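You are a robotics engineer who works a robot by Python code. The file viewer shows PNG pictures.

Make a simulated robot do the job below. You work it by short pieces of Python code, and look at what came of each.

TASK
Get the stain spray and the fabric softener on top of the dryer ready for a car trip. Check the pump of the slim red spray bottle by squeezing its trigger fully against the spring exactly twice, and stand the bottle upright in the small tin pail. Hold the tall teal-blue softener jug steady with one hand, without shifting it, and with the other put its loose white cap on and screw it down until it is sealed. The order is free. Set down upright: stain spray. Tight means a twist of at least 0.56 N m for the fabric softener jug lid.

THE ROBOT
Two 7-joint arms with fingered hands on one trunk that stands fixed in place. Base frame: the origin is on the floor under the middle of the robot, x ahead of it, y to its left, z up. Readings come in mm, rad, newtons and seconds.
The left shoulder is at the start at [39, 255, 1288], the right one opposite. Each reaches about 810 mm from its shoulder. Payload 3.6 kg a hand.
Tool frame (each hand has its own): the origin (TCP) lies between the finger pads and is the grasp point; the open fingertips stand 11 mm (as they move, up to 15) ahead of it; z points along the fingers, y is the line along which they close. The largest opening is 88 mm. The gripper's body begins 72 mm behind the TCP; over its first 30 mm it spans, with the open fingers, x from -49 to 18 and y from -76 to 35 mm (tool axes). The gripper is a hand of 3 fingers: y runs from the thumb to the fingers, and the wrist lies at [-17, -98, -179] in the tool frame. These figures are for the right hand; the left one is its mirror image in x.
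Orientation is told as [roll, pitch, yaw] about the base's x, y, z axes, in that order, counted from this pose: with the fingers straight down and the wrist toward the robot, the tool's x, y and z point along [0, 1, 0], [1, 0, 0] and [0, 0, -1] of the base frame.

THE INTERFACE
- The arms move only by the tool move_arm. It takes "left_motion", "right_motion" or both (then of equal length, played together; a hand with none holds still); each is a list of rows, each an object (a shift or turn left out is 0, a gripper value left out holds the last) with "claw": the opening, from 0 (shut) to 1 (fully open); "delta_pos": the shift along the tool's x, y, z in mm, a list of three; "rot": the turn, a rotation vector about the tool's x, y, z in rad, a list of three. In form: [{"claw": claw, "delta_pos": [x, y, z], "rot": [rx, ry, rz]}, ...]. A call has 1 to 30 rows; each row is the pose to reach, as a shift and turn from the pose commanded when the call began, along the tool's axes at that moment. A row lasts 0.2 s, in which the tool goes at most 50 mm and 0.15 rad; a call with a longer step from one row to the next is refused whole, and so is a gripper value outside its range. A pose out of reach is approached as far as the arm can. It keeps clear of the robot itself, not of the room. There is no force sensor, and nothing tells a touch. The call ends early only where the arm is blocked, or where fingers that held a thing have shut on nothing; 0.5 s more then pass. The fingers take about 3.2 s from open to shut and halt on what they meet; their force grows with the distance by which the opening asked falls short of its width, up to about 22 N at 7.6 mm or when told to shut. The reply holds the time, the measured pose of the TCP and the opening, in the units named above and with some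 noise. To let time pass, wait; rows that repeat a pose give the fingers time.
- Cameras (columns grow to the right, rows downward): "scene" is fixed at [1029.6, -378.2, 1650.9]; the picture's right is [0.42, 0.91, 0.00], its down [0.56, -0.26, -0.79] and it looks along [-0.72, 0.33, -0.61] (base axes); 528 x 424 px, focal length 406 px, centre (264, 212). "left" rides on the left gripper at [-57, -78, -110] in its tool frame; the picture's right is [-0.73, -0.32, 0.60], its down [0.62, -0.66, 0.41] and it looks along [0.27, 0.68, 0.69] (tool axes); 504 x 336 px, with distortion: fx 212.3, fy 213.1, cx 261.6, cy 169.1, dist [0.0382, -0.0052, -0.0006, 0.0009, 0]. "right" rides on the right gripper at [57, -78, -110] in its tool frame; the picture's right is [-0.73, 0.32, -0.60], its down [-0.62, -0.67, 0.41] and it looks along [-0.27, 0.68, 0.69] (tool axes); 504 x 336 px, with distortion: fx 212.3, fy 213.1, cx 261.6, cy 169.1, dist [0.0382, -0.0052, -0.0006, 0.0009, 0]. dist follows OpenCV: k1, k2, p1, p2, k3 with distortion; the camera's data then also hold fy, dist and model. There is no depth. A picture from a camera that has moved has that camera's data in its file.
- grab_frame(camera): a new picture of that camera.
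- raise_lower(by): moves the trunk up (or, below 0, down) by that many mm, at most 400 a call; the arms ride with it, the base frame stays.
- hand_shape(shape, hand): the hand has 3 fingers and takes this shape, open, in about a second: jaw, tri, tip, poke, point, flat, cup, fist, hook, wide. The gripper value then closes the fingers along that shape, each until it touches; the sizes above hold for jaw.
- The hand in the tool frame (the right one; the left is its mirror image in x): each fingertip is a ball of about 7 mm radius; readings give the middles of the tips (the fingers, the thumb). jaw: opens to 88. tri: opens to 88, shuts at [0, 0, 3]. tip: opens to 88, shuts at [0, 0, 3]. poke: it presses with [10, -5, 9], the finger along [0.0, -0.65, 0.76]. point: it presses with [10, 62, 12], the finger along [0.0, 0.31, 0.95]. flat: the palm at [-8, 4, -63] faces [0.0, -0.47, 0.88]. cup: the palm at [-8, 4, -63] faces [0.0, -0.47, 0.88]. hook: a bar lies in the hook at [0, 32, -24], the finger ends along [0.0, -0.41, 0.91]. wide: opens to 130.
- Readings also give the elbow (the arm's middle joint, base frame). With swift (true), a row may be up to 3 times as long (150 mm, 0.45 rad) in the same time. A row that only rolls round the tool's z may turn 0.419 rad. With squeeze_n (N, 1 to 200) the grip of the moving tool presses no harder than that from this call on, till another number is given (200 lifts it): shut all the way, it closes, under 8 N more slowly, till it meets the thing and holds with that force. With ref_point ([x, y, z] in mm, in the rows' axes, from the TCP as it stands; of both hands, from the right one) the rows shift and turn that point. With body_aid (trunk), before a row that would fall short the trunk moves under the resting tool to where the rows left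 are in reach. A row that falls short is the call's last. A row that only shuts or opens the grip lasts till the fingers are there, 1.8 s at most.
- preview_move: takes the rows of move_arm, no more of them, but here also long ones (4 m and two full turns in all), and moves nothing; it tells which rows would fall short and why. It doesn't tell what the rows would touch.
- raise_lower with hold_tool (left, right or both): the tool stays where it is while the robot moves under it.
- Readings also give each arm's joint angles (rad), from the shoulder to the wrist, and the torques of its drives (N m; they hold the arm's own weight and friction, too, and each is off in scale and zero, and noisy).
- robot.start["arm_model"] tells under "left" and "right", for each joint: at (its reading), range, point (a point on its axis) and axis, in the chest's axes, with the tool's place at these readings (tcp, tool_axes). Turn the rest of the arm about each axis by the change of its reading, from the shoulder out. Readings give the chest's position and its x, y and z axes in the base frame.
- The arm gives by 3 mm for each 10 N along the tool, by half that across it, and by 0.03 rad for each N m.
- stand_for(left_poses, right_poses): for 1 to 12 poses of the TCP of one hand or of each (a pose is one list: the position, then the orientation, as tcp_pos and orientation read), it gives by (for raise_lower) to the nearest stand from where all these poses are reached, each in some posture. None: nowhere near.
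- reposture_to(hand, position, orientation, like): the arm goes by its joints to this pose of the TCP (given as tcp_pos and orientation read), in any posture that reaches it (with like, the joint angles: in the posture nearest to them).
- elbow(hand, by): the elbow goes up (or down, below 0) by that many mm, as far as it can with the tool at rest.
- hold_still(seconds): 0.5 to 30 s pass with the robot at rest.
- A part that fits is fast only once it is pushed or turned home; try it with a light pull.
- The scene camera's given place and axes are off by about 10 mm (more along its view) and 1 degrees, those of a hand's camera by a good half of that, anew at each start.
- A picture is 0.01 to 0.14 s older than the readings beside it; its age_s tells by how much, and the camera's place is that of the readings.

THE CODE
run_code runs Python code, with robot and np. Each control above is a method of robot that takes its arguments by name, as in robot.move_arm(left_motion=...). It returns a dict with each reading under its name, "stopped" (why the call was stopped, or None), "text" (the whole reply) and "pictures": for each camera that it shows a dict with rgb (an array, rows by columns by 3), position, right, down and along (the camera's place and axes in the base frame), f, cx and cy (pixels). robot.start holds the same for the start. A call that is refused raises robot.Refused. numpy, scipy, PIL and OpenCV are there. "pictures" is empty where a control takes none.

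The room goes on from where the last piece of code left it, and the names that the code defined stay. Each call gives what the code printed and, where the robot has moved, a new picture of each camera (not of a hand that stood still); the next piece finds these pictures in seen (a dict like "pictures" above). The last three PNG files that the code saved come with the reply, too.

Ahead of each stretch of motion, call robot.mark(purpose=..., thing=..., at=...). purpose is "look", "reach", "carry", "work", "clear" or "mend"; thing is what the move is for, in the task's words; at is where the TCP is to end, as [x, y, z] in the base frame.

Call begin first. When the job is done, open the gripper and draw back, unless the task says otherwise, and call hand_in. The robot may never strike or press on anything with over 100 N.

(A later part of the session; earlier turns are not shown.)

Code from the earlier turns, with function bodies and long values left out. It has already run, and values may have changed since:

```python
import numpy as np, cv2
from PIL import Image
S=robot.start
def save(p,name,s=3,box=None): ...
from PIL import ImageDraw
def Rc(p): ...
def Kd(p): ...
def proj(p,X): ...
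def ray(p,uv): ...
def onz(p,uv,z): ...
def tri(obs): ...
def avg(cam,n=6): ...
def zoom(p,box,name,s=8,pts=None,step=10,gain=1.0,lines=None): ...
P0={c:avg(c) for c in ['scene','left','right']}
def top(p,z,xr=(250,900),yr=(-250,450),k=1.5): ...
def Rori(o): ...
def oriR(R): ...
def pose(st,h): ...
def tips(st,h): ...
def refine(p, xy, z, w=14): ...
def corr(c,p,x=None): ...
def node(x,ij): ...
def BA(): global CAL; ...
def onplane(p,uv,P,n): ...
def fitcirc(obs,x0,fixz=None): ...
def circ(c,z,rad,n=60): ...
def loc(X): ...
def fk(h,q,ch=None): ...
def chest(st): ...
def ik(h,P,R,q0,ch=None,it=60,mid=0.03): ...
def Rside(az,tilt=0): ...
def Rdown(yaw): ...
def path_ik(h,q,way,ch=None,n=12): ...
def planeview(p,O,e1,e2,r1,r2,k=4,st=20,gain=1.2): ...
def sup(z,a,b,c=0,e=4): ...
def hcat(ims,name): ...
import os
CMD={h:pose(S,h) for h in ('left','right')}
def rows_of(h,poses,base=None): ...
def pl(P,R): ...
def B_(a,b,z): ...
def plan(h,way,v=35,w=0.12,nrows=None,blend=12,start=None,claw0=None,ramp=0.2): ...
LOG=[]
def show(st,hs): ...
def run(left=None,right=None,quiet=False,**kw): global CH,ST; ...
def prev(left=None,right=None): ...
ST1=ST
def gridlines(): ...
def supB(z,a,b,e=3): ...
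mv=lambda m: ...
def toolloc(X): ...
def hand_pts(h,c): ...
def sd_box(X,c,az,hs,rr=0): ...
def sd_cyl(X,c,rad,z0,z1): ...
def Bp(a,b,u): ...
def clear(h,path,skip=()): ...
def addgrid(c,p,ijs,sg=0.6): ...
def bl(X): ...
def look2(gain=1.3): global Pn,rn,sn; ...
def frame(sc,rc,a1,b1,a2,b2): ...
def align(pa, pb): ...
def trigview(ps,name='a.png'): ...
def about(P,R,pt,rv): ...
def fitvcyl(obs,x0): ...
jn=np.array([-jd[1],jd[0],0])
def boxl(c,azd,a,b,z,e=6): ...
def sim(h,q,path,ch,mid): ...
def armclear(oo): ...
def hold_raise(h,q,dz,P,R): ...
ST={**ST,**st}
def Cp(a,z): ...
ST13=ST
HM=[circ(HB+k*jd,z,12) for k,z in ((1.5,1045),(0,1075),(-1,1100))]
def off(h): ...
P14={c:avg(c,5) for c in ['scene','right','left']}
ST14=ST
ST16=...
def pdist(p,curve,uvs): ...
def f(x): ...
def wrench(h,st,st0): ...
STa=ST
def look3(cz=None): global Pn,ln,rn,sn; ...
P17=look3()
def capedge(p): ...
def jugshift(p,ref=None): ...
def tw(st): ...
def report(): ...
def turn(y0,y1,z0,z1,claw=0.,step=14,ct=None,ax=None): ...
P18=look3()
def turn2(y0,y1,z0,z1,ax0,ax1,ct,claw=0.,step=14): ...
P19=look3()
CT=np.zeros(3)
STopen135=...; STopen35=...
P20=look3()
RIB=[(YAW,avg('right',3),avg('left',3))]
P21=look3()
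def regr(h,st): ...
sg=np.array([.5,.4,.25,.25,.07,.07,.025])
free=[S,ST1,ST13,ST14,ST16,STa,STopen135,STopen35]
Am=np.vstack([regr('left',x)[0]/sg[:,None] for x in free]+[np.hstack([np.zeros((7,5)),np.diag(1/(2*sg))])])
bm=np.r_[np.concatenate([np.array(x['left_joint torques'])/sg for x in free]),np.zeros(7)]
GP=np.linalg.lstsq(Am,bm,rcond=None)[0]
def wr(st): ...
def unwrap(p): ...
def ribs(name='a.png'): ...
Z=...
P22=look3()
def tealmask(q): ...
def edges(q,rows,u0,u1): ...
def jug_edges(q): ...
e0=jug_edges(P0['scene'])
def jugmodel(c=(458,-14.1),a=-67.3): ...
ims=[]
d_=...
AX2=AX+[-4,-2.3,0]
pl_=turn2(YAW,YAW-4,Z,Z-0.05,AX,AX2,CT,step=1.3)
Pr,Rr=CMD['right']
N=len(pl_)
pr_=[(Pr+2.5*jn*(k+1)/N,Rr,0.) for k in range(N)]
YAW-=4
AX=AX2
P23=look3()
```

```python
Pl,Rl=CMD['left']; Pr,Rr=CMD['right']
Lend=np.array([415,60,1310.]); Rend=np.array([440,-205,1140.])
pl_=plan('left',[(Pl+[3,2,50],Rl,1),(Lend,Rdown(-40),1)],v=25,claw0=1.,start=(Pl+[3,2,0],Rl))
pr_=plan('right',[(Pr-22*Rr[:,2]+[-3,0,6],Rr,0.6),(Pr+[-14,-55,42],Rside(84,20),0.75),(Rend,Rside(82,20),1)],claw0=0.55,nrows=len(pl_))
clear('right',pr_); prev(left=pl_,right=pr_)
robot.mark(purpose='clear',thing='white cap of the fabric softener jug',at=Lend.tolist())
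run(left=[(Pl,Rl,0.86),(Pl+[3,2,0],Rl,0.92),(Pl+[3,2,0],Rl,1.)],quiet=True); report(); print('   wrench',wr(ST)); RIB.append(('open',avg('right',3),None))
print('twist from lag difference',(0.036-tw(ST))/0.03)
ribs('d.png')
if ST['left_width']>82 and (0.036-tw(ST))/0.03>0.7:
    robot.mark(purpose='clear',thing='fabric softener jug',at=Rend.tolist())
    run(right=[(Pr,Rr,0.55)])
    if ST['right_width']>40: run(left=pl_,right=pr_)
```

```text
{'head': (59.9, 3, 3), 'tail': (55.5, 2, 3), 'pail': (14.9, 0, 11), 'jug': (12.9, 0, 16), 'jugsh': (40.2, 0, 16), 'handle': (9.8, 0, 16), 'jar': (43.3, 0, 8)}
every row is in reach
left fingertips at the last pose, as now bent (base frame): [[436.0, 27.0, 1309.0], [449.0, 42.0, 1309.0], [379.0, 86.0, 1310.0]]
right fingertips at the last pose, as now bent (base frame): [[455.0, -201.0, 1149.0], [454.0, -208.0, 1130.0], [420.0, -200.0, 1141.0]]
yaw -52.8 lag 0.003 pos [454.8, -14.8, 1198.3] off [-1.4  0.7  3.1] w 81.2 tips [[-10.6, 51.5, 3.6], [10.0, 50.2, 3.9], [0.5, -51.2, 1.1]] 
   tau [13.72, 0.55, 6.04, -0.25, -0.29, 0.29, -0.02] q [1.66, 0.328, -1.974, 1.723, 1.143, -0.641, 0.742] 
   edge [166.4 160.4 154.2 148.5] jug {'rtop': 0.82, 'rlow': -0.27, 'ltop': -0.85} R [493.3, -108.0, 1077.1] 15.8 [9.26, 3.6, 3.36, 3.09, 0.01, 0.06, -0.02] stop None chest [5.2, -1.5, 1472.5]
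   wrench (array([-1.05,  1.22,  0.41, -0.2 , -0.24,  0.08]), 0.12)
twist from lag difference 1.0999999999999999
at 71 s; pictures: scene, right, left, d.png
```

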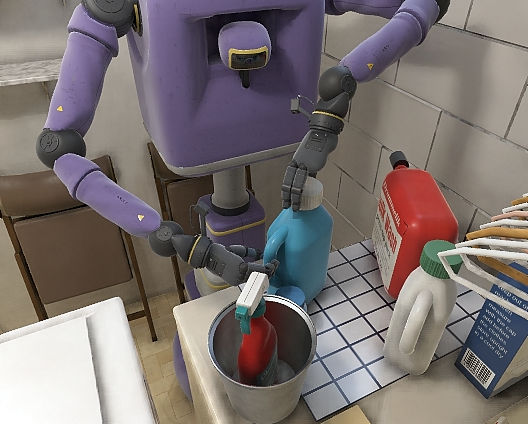

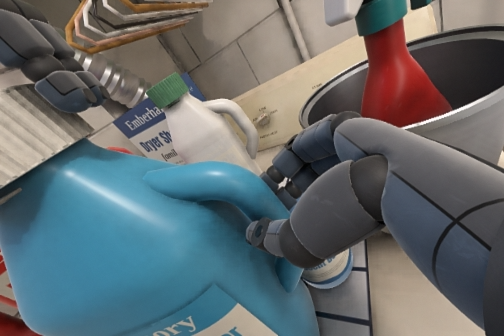

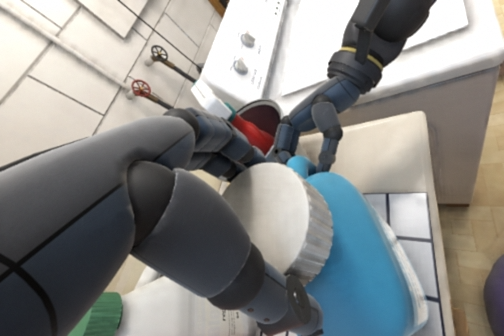

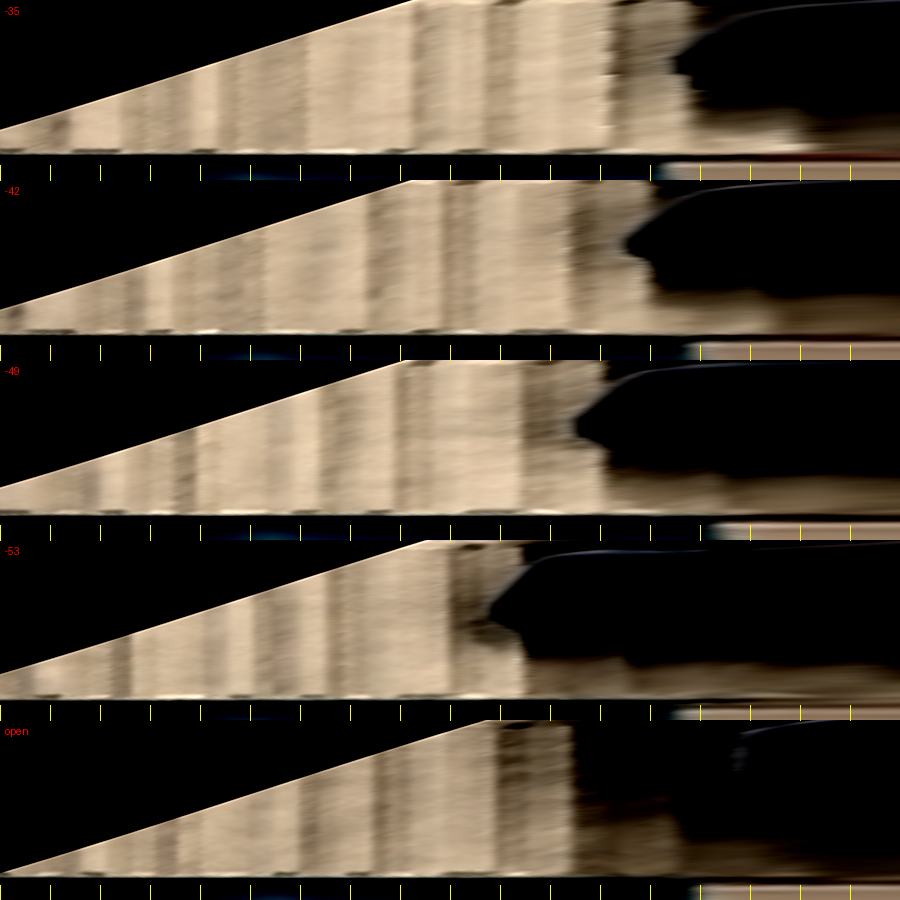

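```python
P24={c:avg(c,5) for c in ['scene','right','left']}
print((jug_edges(P24['scene'])-e0).round(1))
ims=[]
for q in (P22,P23,P24):
    pc=corr('left',q['left'])
    ims.append(planeview(pc,[0,0,1105],[0,-1,0],[1,0,0],(-70,135),(380,530),3,10,gain=1.1))
hcat(ims,'a.png')
ims=[]
for q in (P23,P24):
    a=np.clip(np.asarray(q['right']['rgb']),0,255).astype(np.uint8)
    ims.append(a.mean(2))
zoom({'rgb':np.stack([ims[0],ims[1],ims[1]],2)},(0,60,340,336),'b.png',5,gain=1.3)
d_=np.stack([np.asarray(P0['scene']['rgb']).mean(2),np.asarray(P24['scene']['rgb']).mean(2),np.asarray(P24['scene']['rgb']).mean(2)],2)
zoom({'rgb':d_},(250,170,350,320),'c.png',7,gain=1.5)
```

```text
[0.8 0.9 0.9 0.5 0.7 0.7 0.4 0.4 1.1 0.2 0.8]
at 71 s; pictures: a.png, b.png, c.png
```

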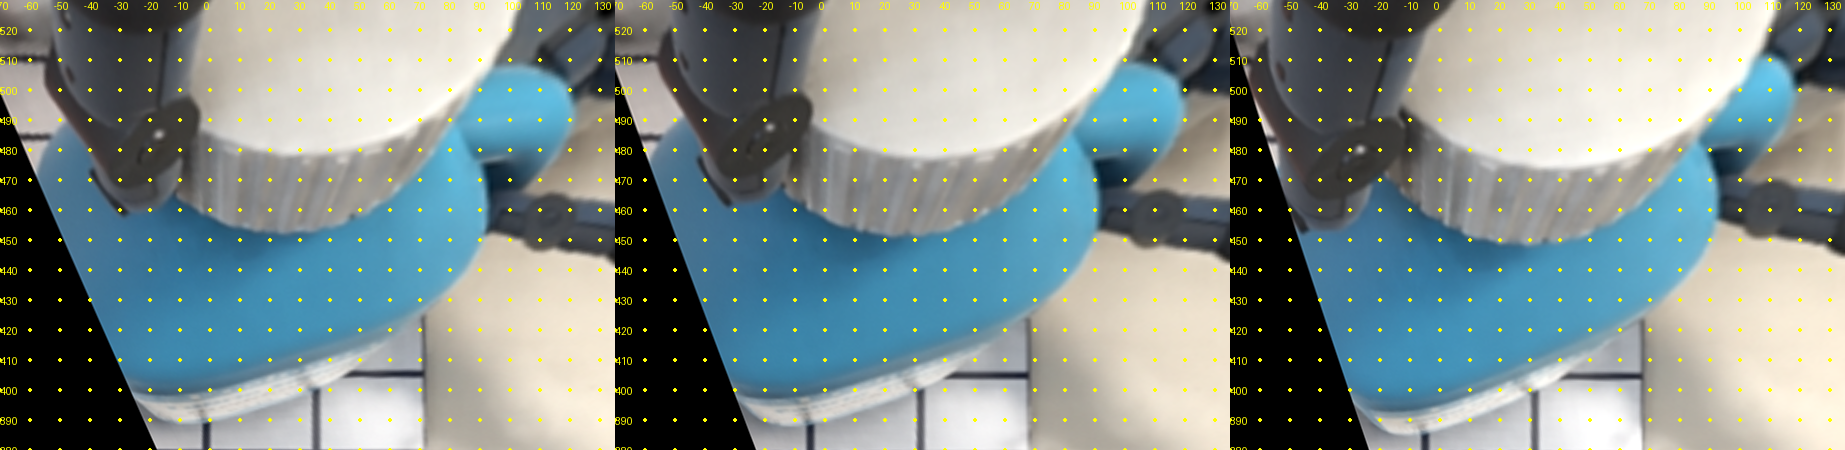

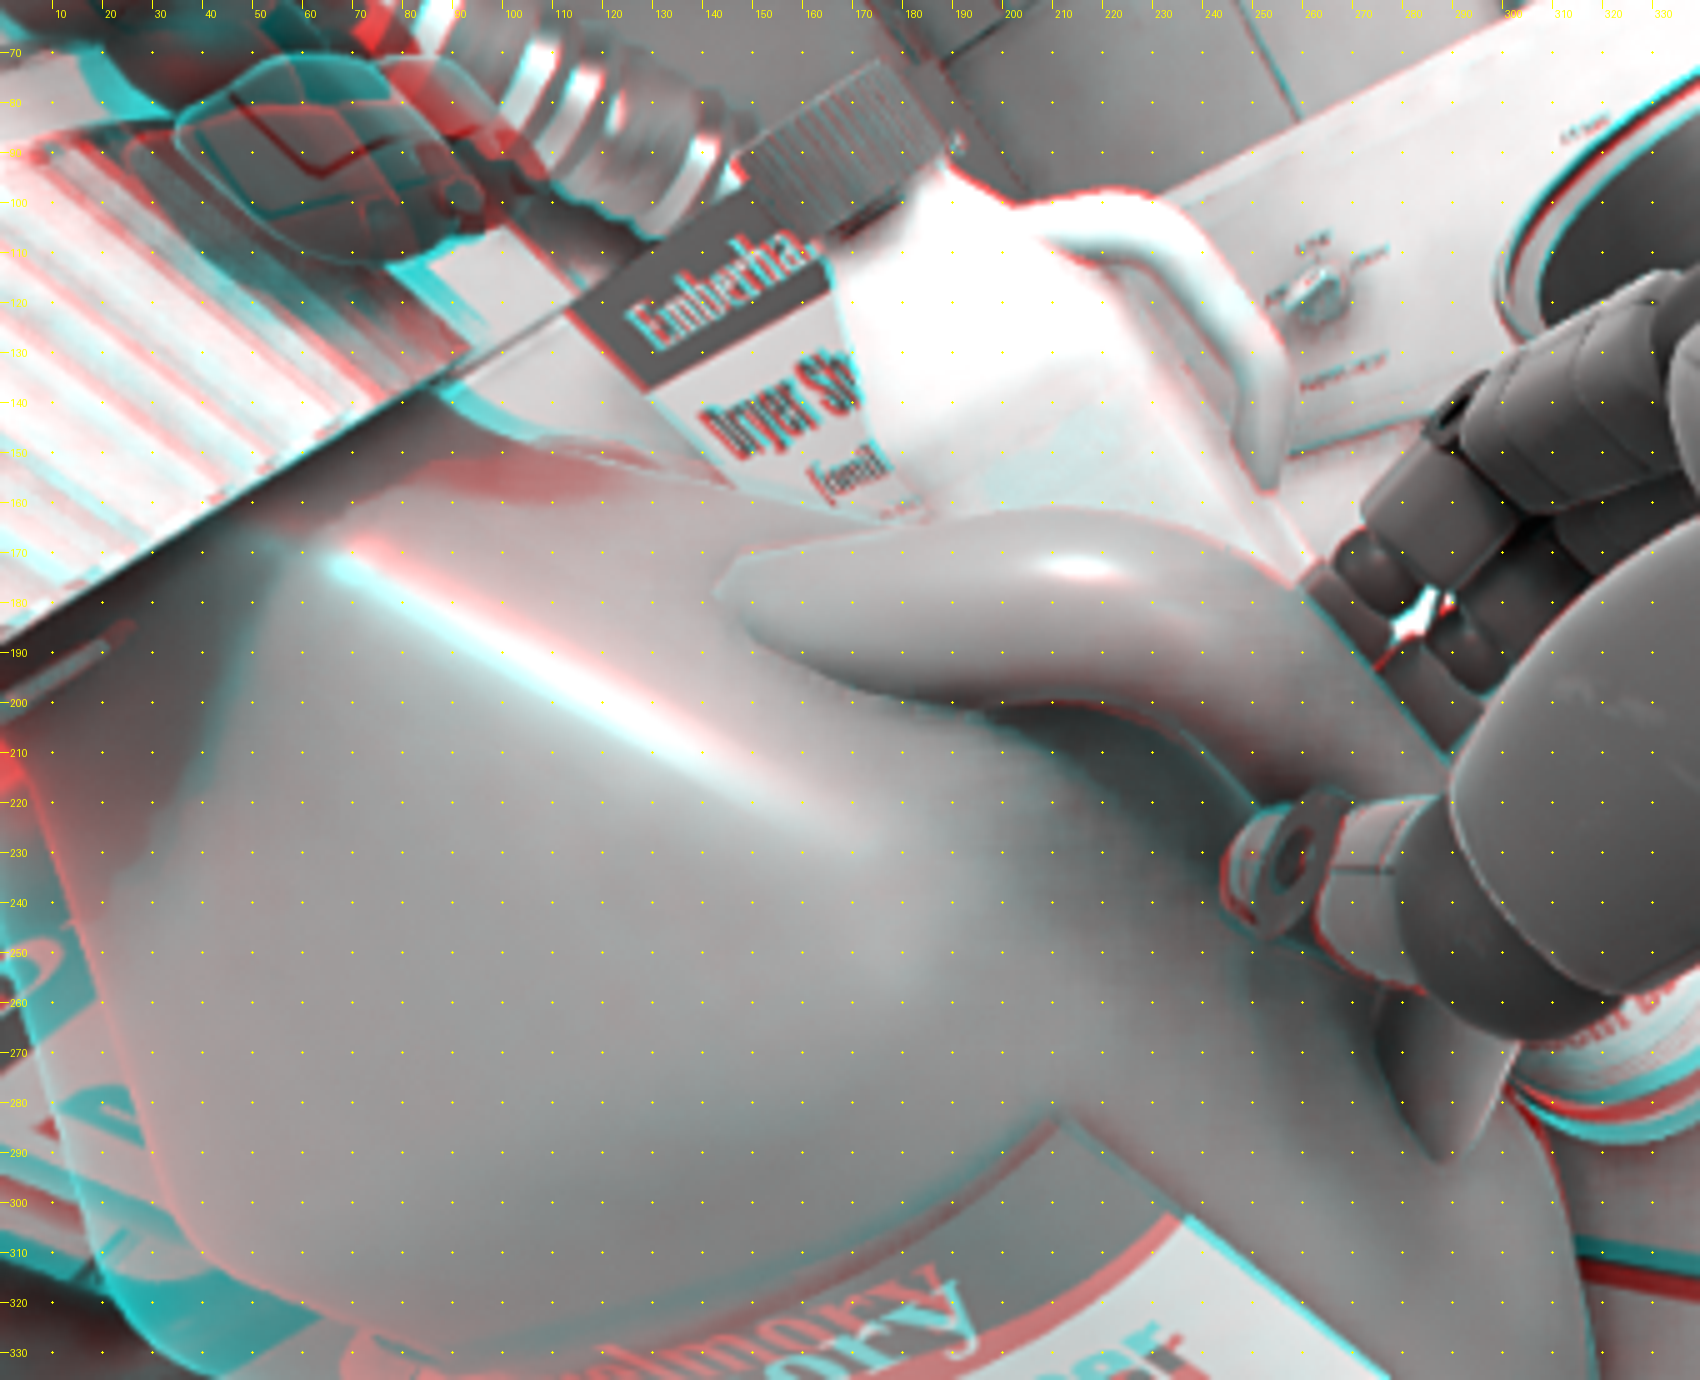

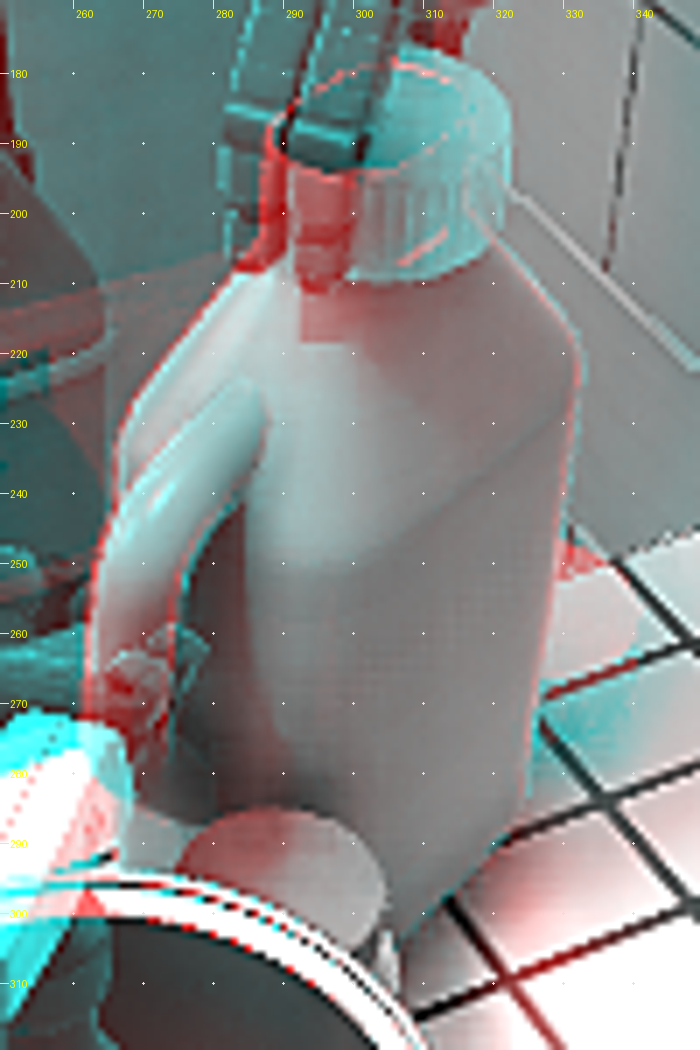

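```python
RIB[-1]=('open',P24['right'],P24['left'])
ims=[]
for y,p,_ in RIB:
    a=np.asarray(p['rgb'],float)[80:210,0:110]; a=a/np.median(a[40:70,5:30])*190
    zoom({'rgb':np.clip((a-60)*1.5,0,255)},(0,0,110,130),'t.png',5); im=Image.open('t.png').copy(); ImageDraw.Draw(im).text((300,600),str(y),fill='red'); ims.append(im)
os.remove('t.png')
hcat(ims[:3],'e.png'); hcat(ims[2:],'f.png')
ims=[]
for y,_,p in RIB[2:]:
    zoom(p,(270,140,370,290),'t.png',6,gain=1.4); ims.append(Image.open('t.png').copy())
os.remove('t.png'); hcat(ims,'g.png')
```

```text
at 71 s; pictures: e.png, f.png, g.png
```

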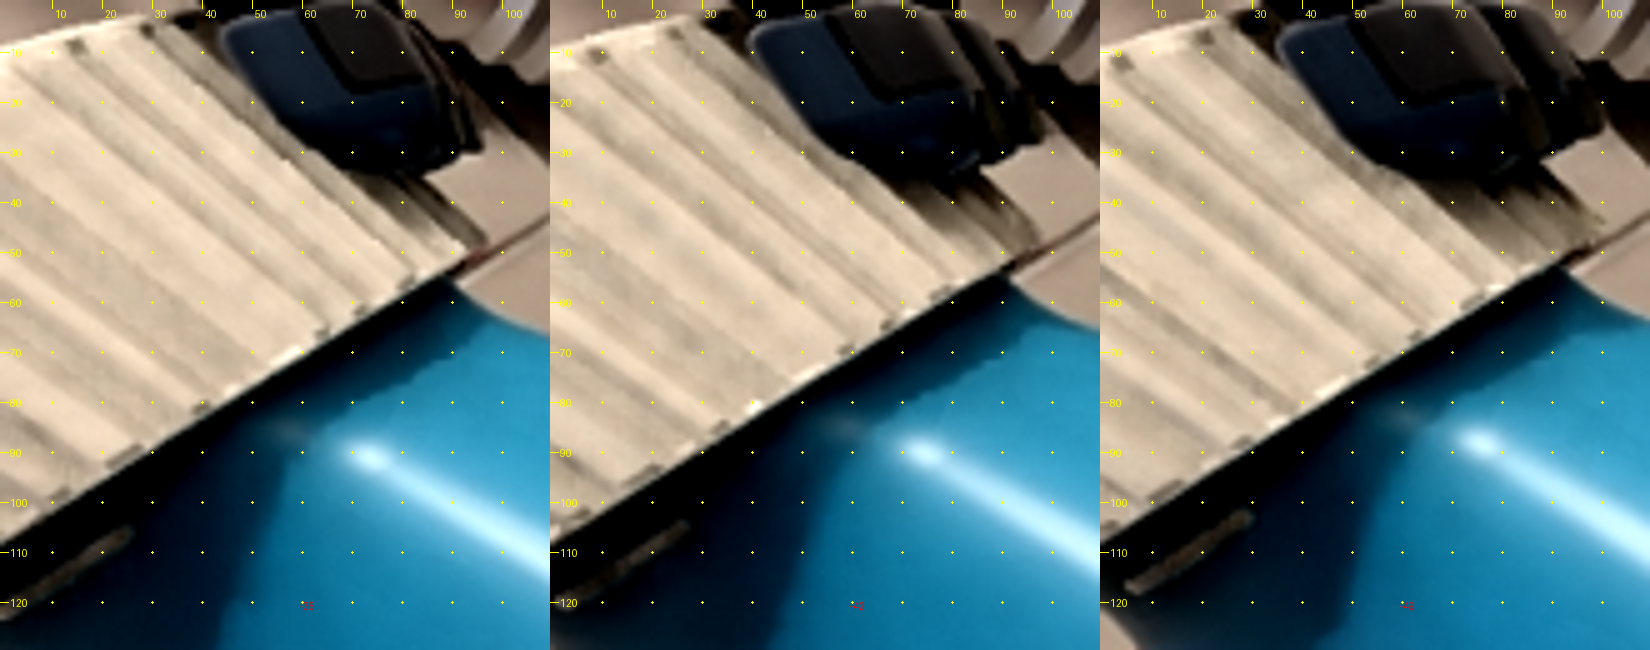

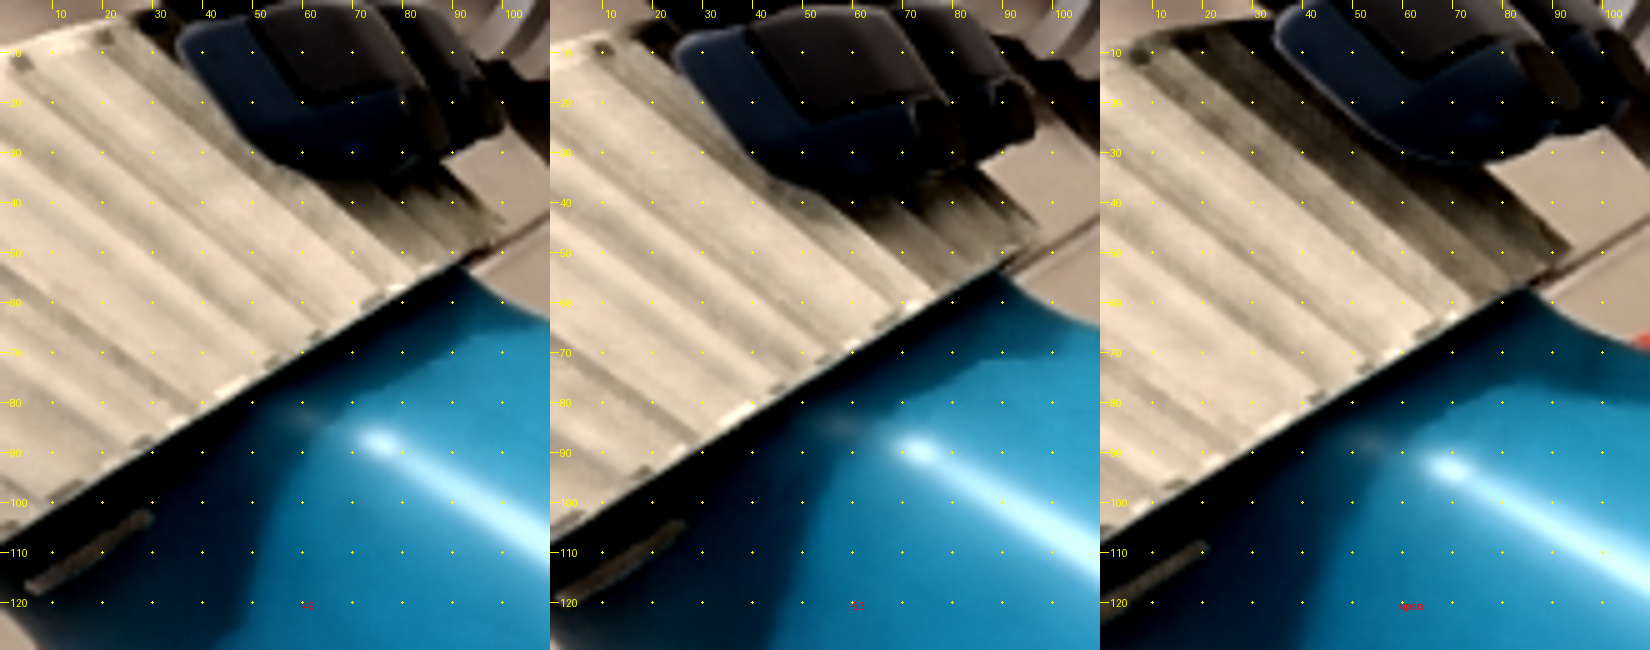

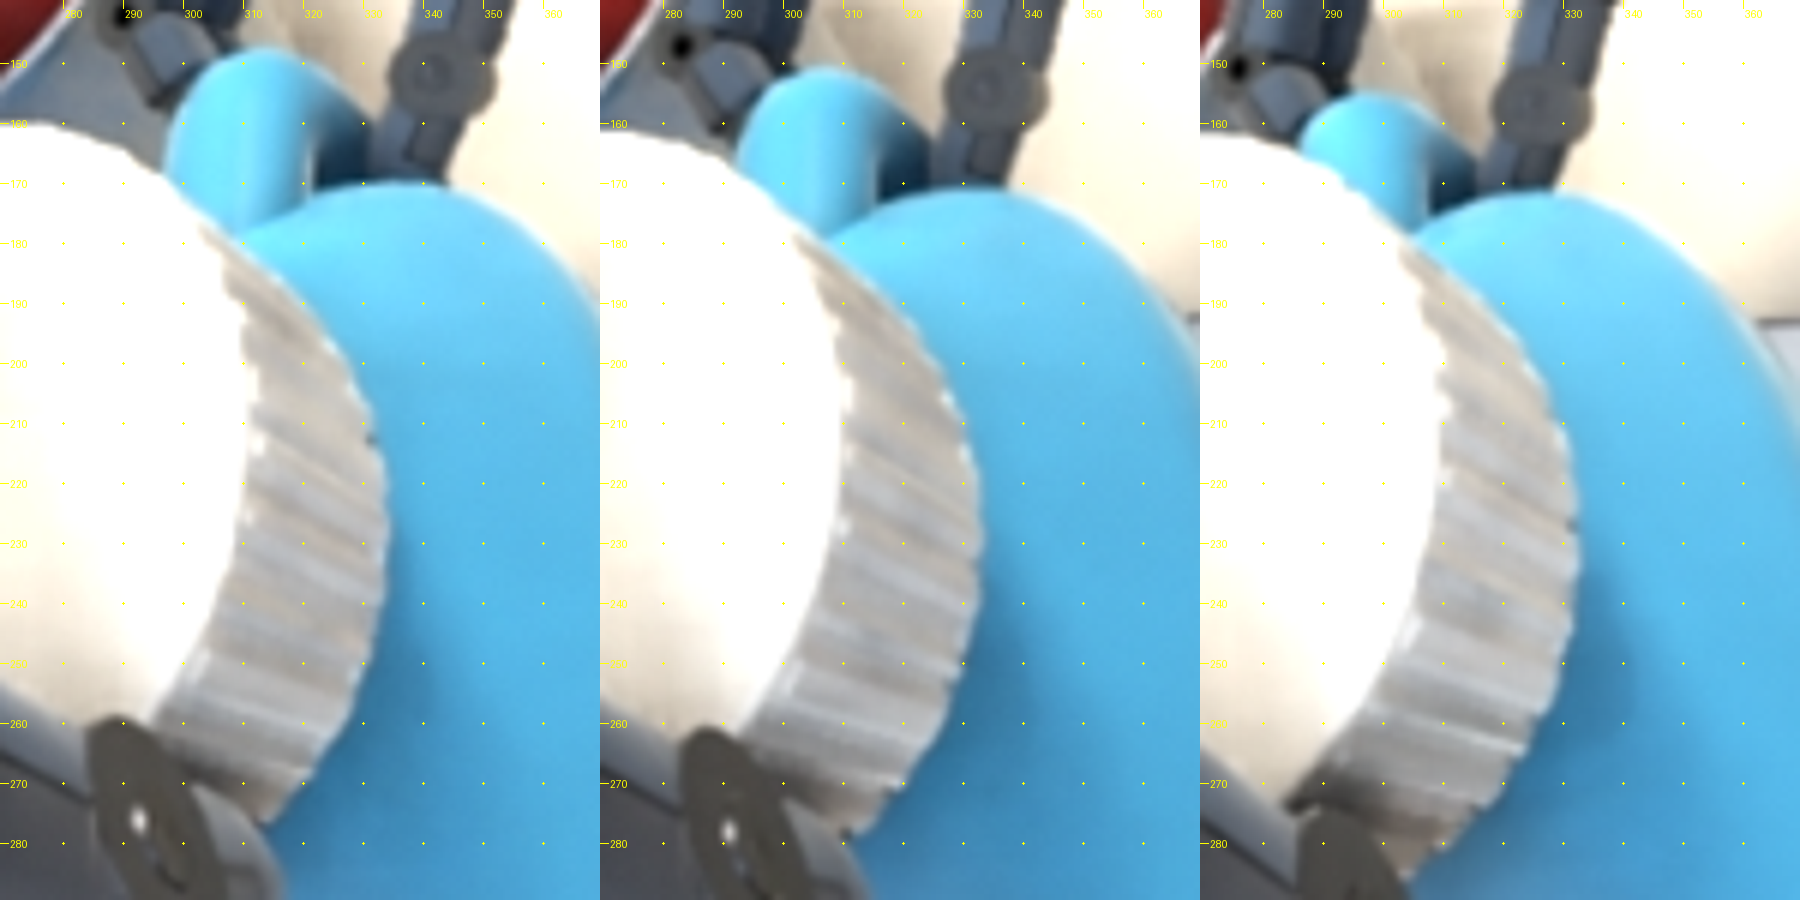

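View /workdir/runs/start0/f.png

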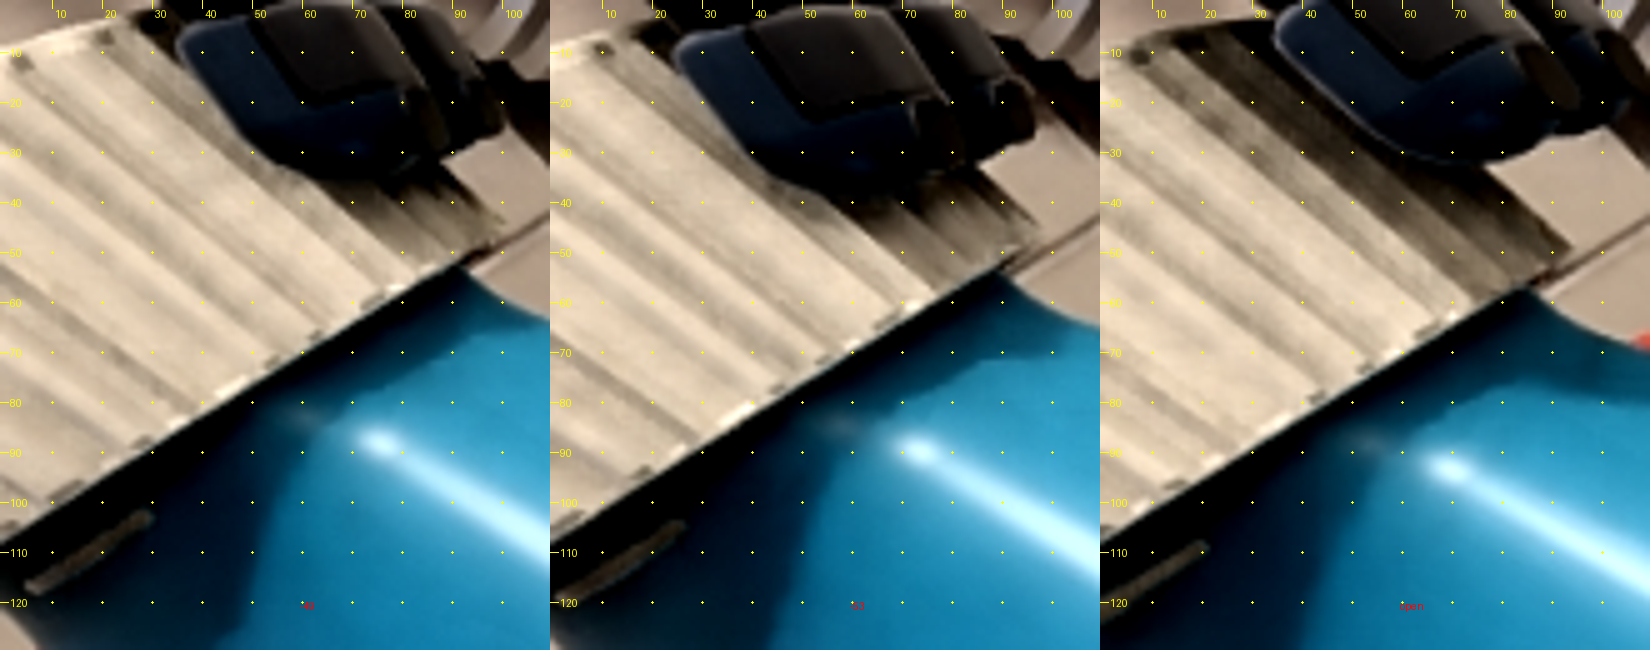

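View /workdir/runs/start0/e.png

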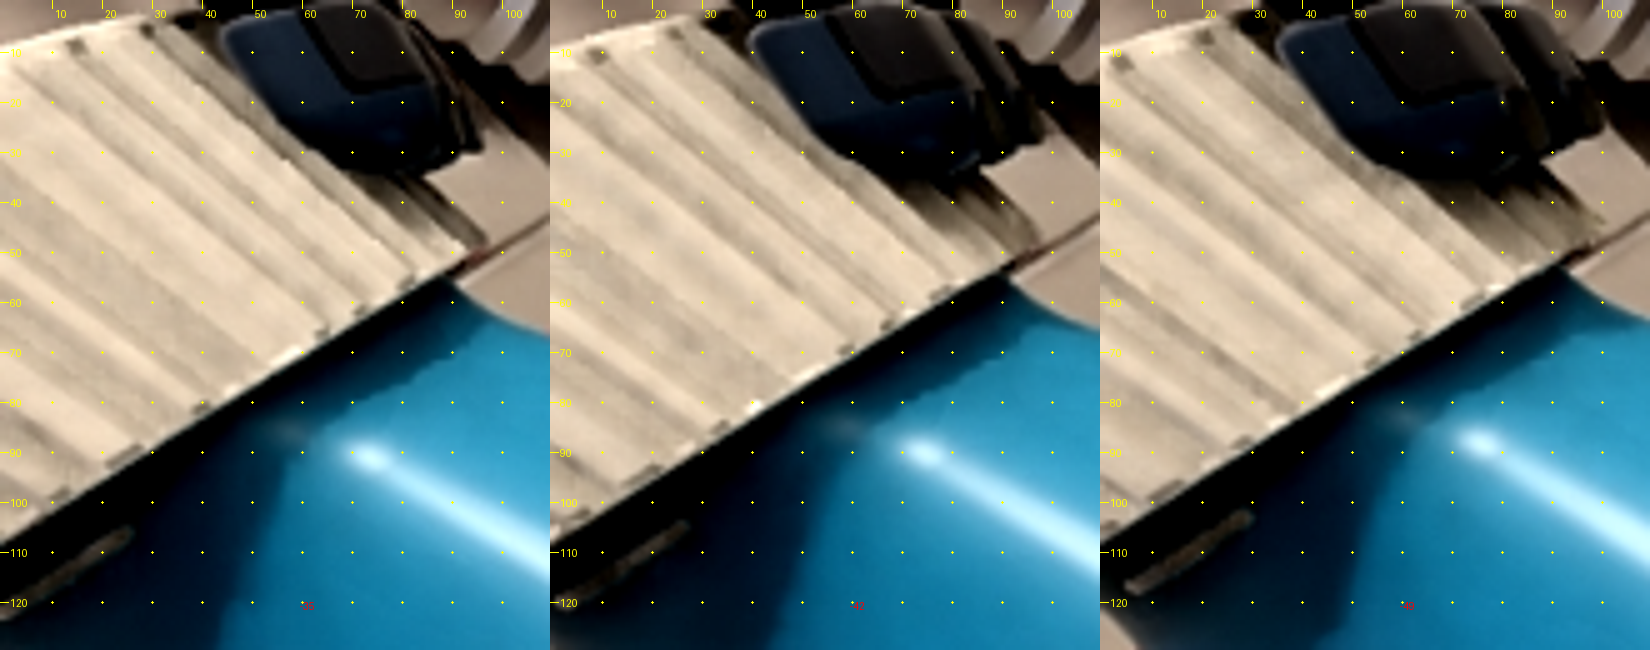

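```python
robot.mark(purpose='clear',thing='fabric softener jug',at=Rend.tolist())
run(right=[(Pr,Rr,0.55)])
t=np.array(ST['right_fingertips'])
if t[0,1]-t[2,1]>54: run(left=pl_,right=pr_)
PE={c:avg(c,5) for c in ['scene','right','left']}
print((jug_edges(PE['scene'])-e0).round(1))
d_=np.stack([np.asarray(P0['scene']['rgb']).mean(2),np.asarray(PE['scene']['rgb']).mean(2),np.asarray(PE['scene']['rgb']).mean(2)],2)
zoom({'rgb':d_},(140,120,528,424),'a.png',4,gain=1.2,step=50)
zoom(PE['scene'],(140,100,400,424),'b.png',4,step=50)
save(PE['right'],'c.png',3)
```

```text
t 72.6 stopped None chest [5.4, -1.7, 1472.5]
right [ 493.7 -106.5 1076.6] dP [ 0.1  1.  -1.6] dR [0.003 0.001 0.001] w 47.6 tips [[10.5, 32.1, 4.1], [-10.2, 32.3, 4.0], [0.5, -33.5, 1.8]] 
  q [0.536, 0.637, -1.091, 1.349, -0.297, 0.222, 2.416] tau [10.57, 2.78, 3.71, 3.57, 0.02, 0.28, -0.07] elbow [170.2, -421.9, 1250.8]
t 75.2 stopped None chest [5.8, 0.0, 1468.0]
left [ 413.8   59.5 1313.4] dP [-1.2 -0.5  3.4] dR [-0.004  0.     0.006] w 80.6 tips [[-10.6, 51.5, 3.6], [10.0, 50.2, 3.9], [0.3, -51.7, 1.1]] 
  q [1.958, 0.607, -1.916, 2.114, 1.232, -0.878, 0.997] tau [11.37, -1.18, 5.56, -1.2, -0.36, 0.18, -0.03] elbow [277.4, 410.5, 1562.7]
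right [ 440.3 -204.8 1139.4] dP [ 0.3  0.2 -0.6] dR [ 0.001  0.002 -0.   ] w 87.8 tips [[9.9, 51.8, 3.7], [-9.8, 51.3, 3.2], [0.7, -51.0, 0.8]] 
  q [0.291, 1.012, -0.874, 1.787, -0.192, 0.108, 2.414] tau [6.93, 6.82, 3.86, 3.17, -0.08, 0.23, -0.06] elbow [90.7, -509.0, 1297.2]
[0.8 0.8 0.9 0.7 0.8 0.8 0.6 0.4 1.  0.1 0.7]
at 80 s; pictures: scene, right, left, a.png, b.png, c.png
```

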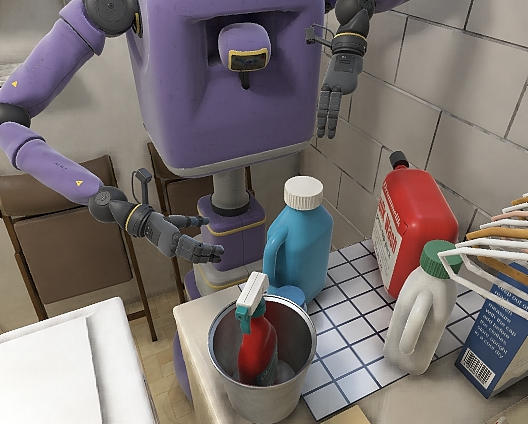

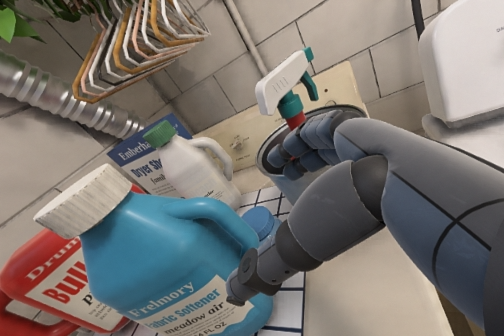

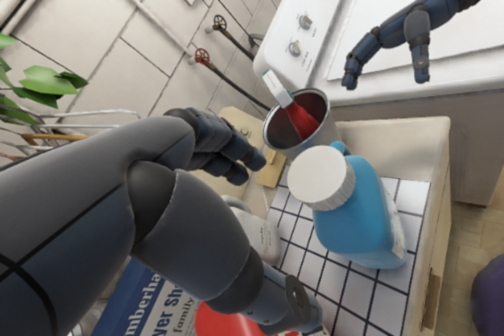

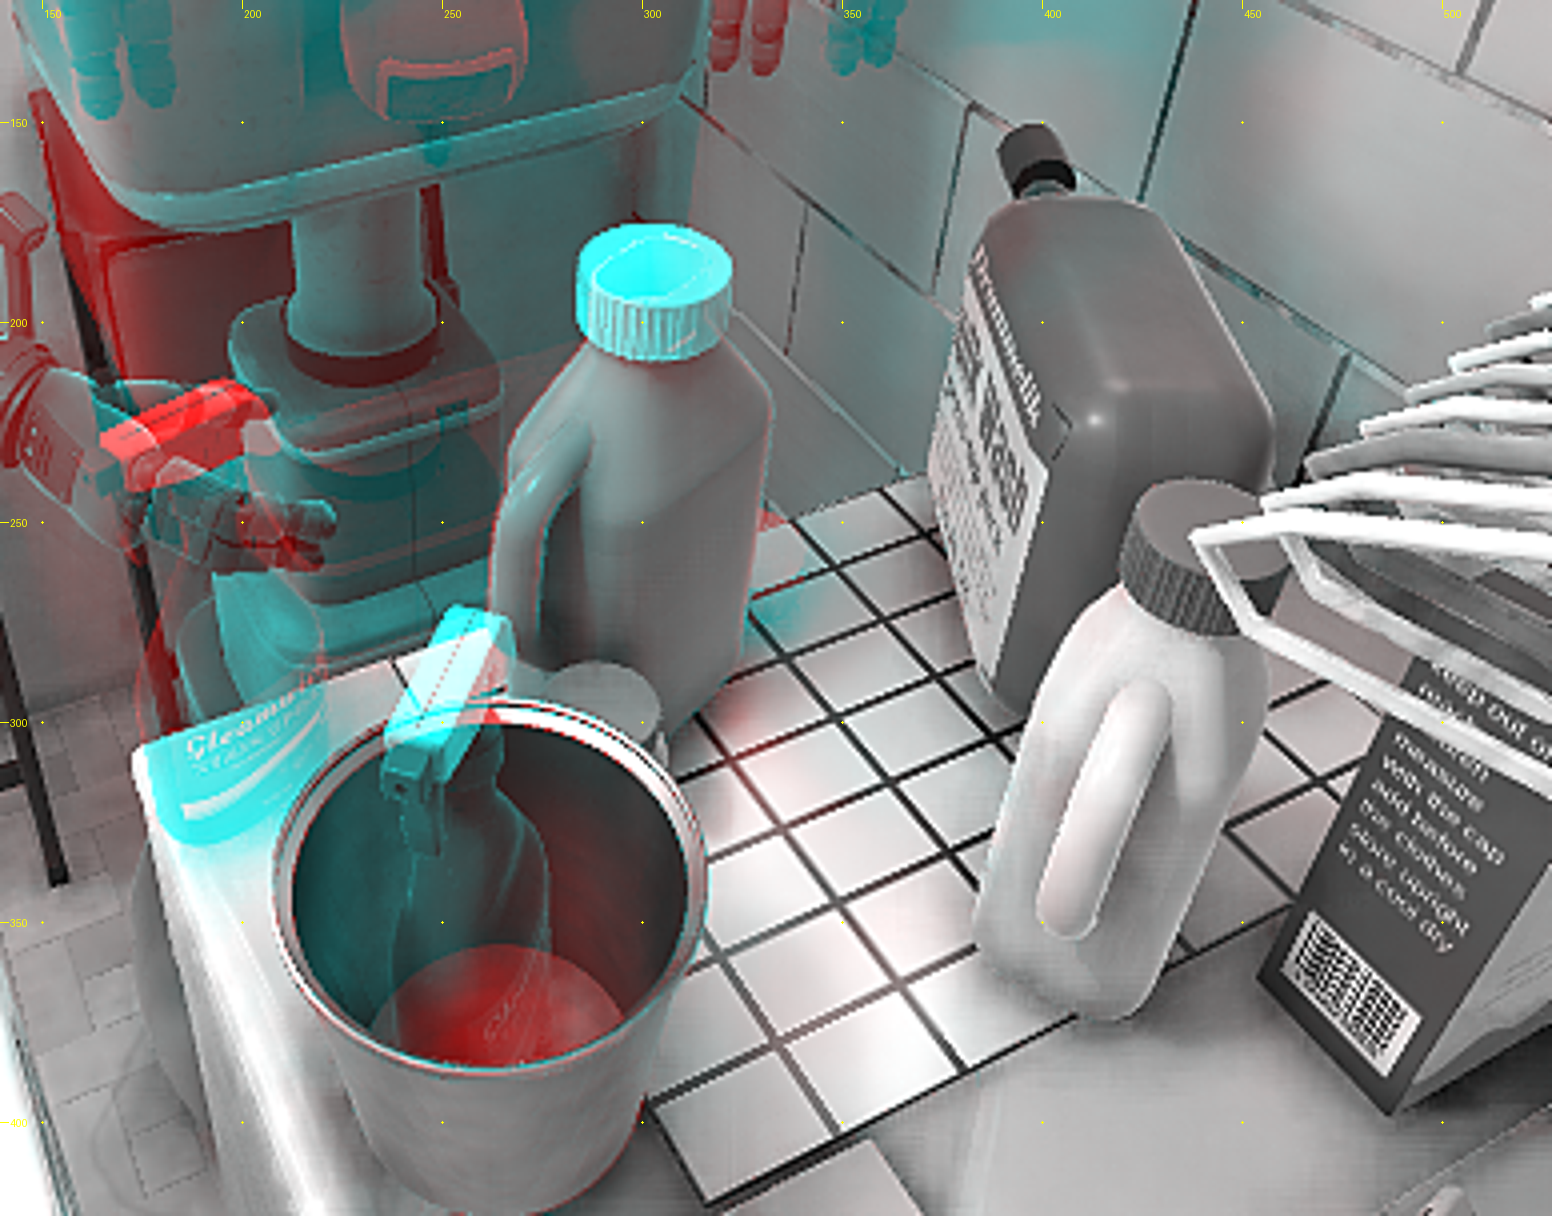

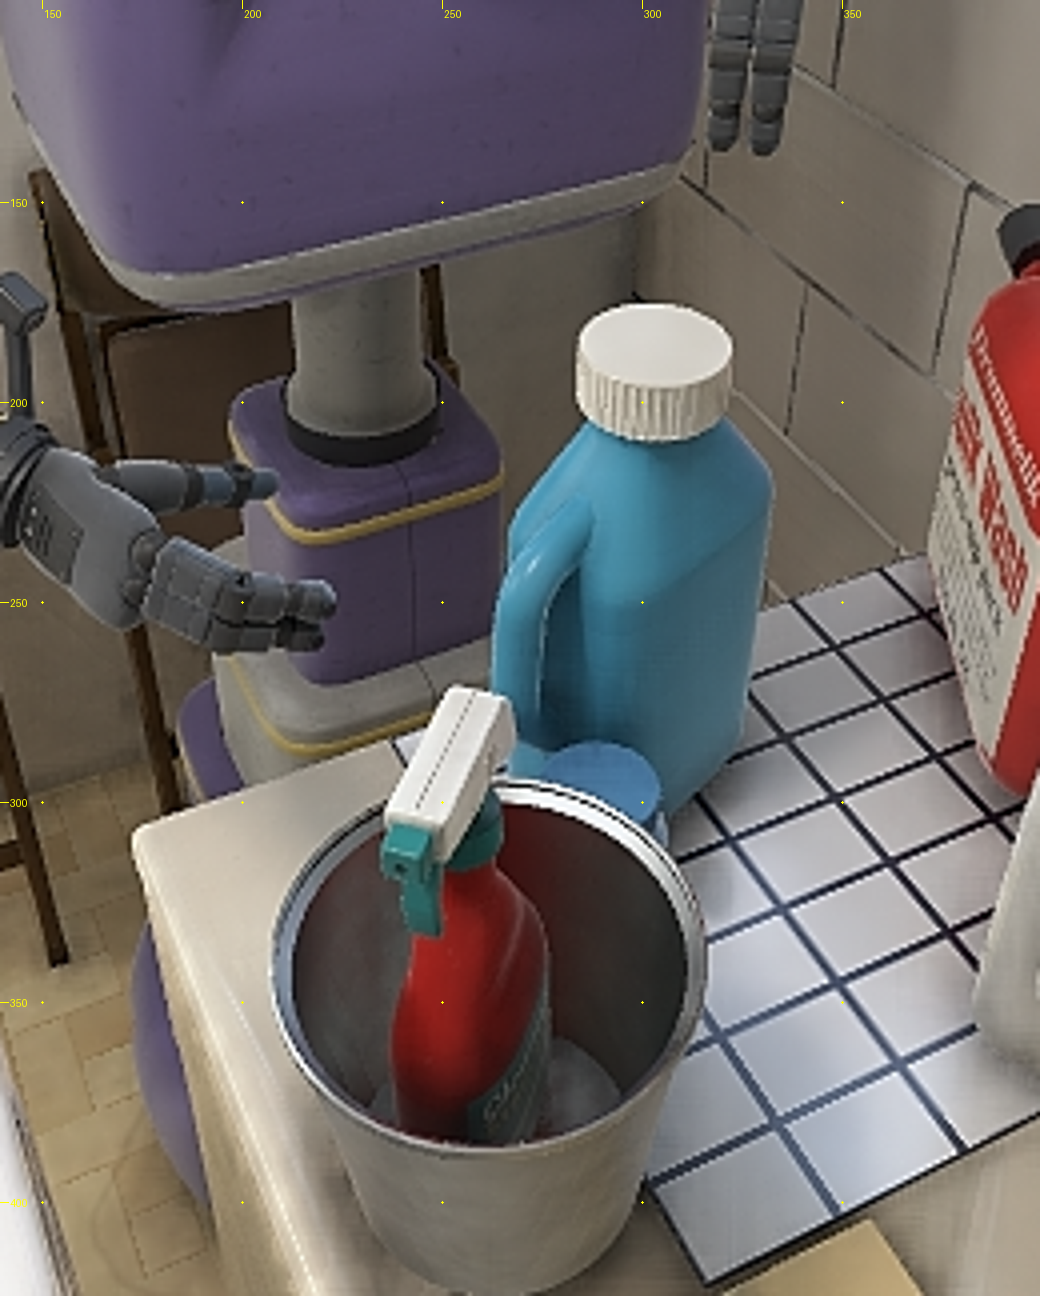

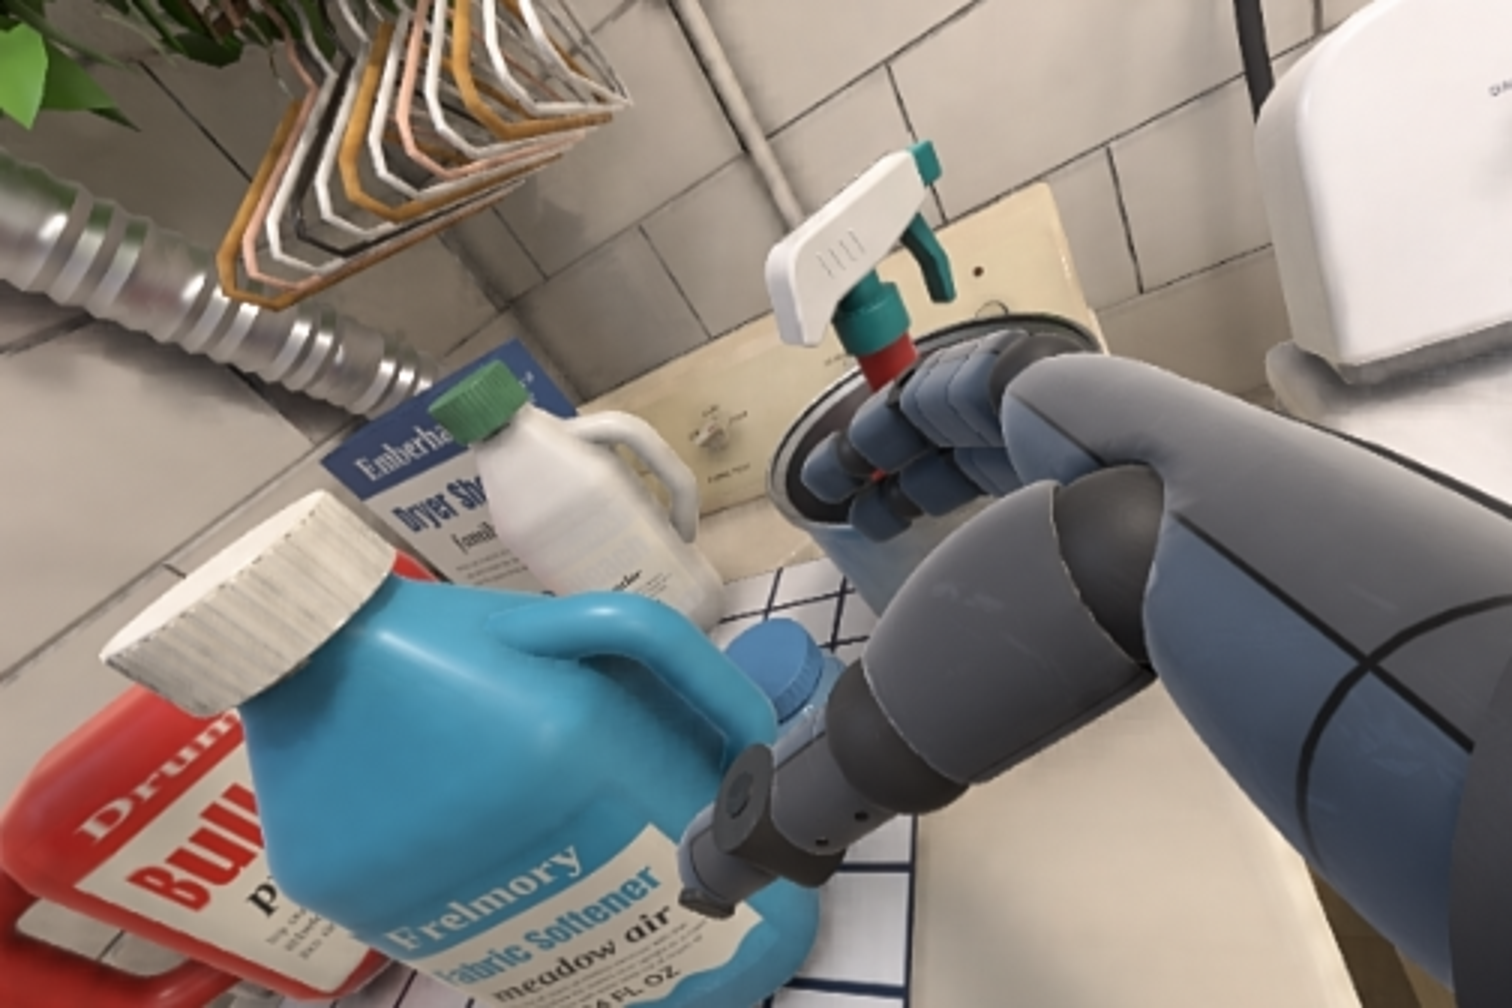

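Request:
hand_in()

```text
Handed in.
```

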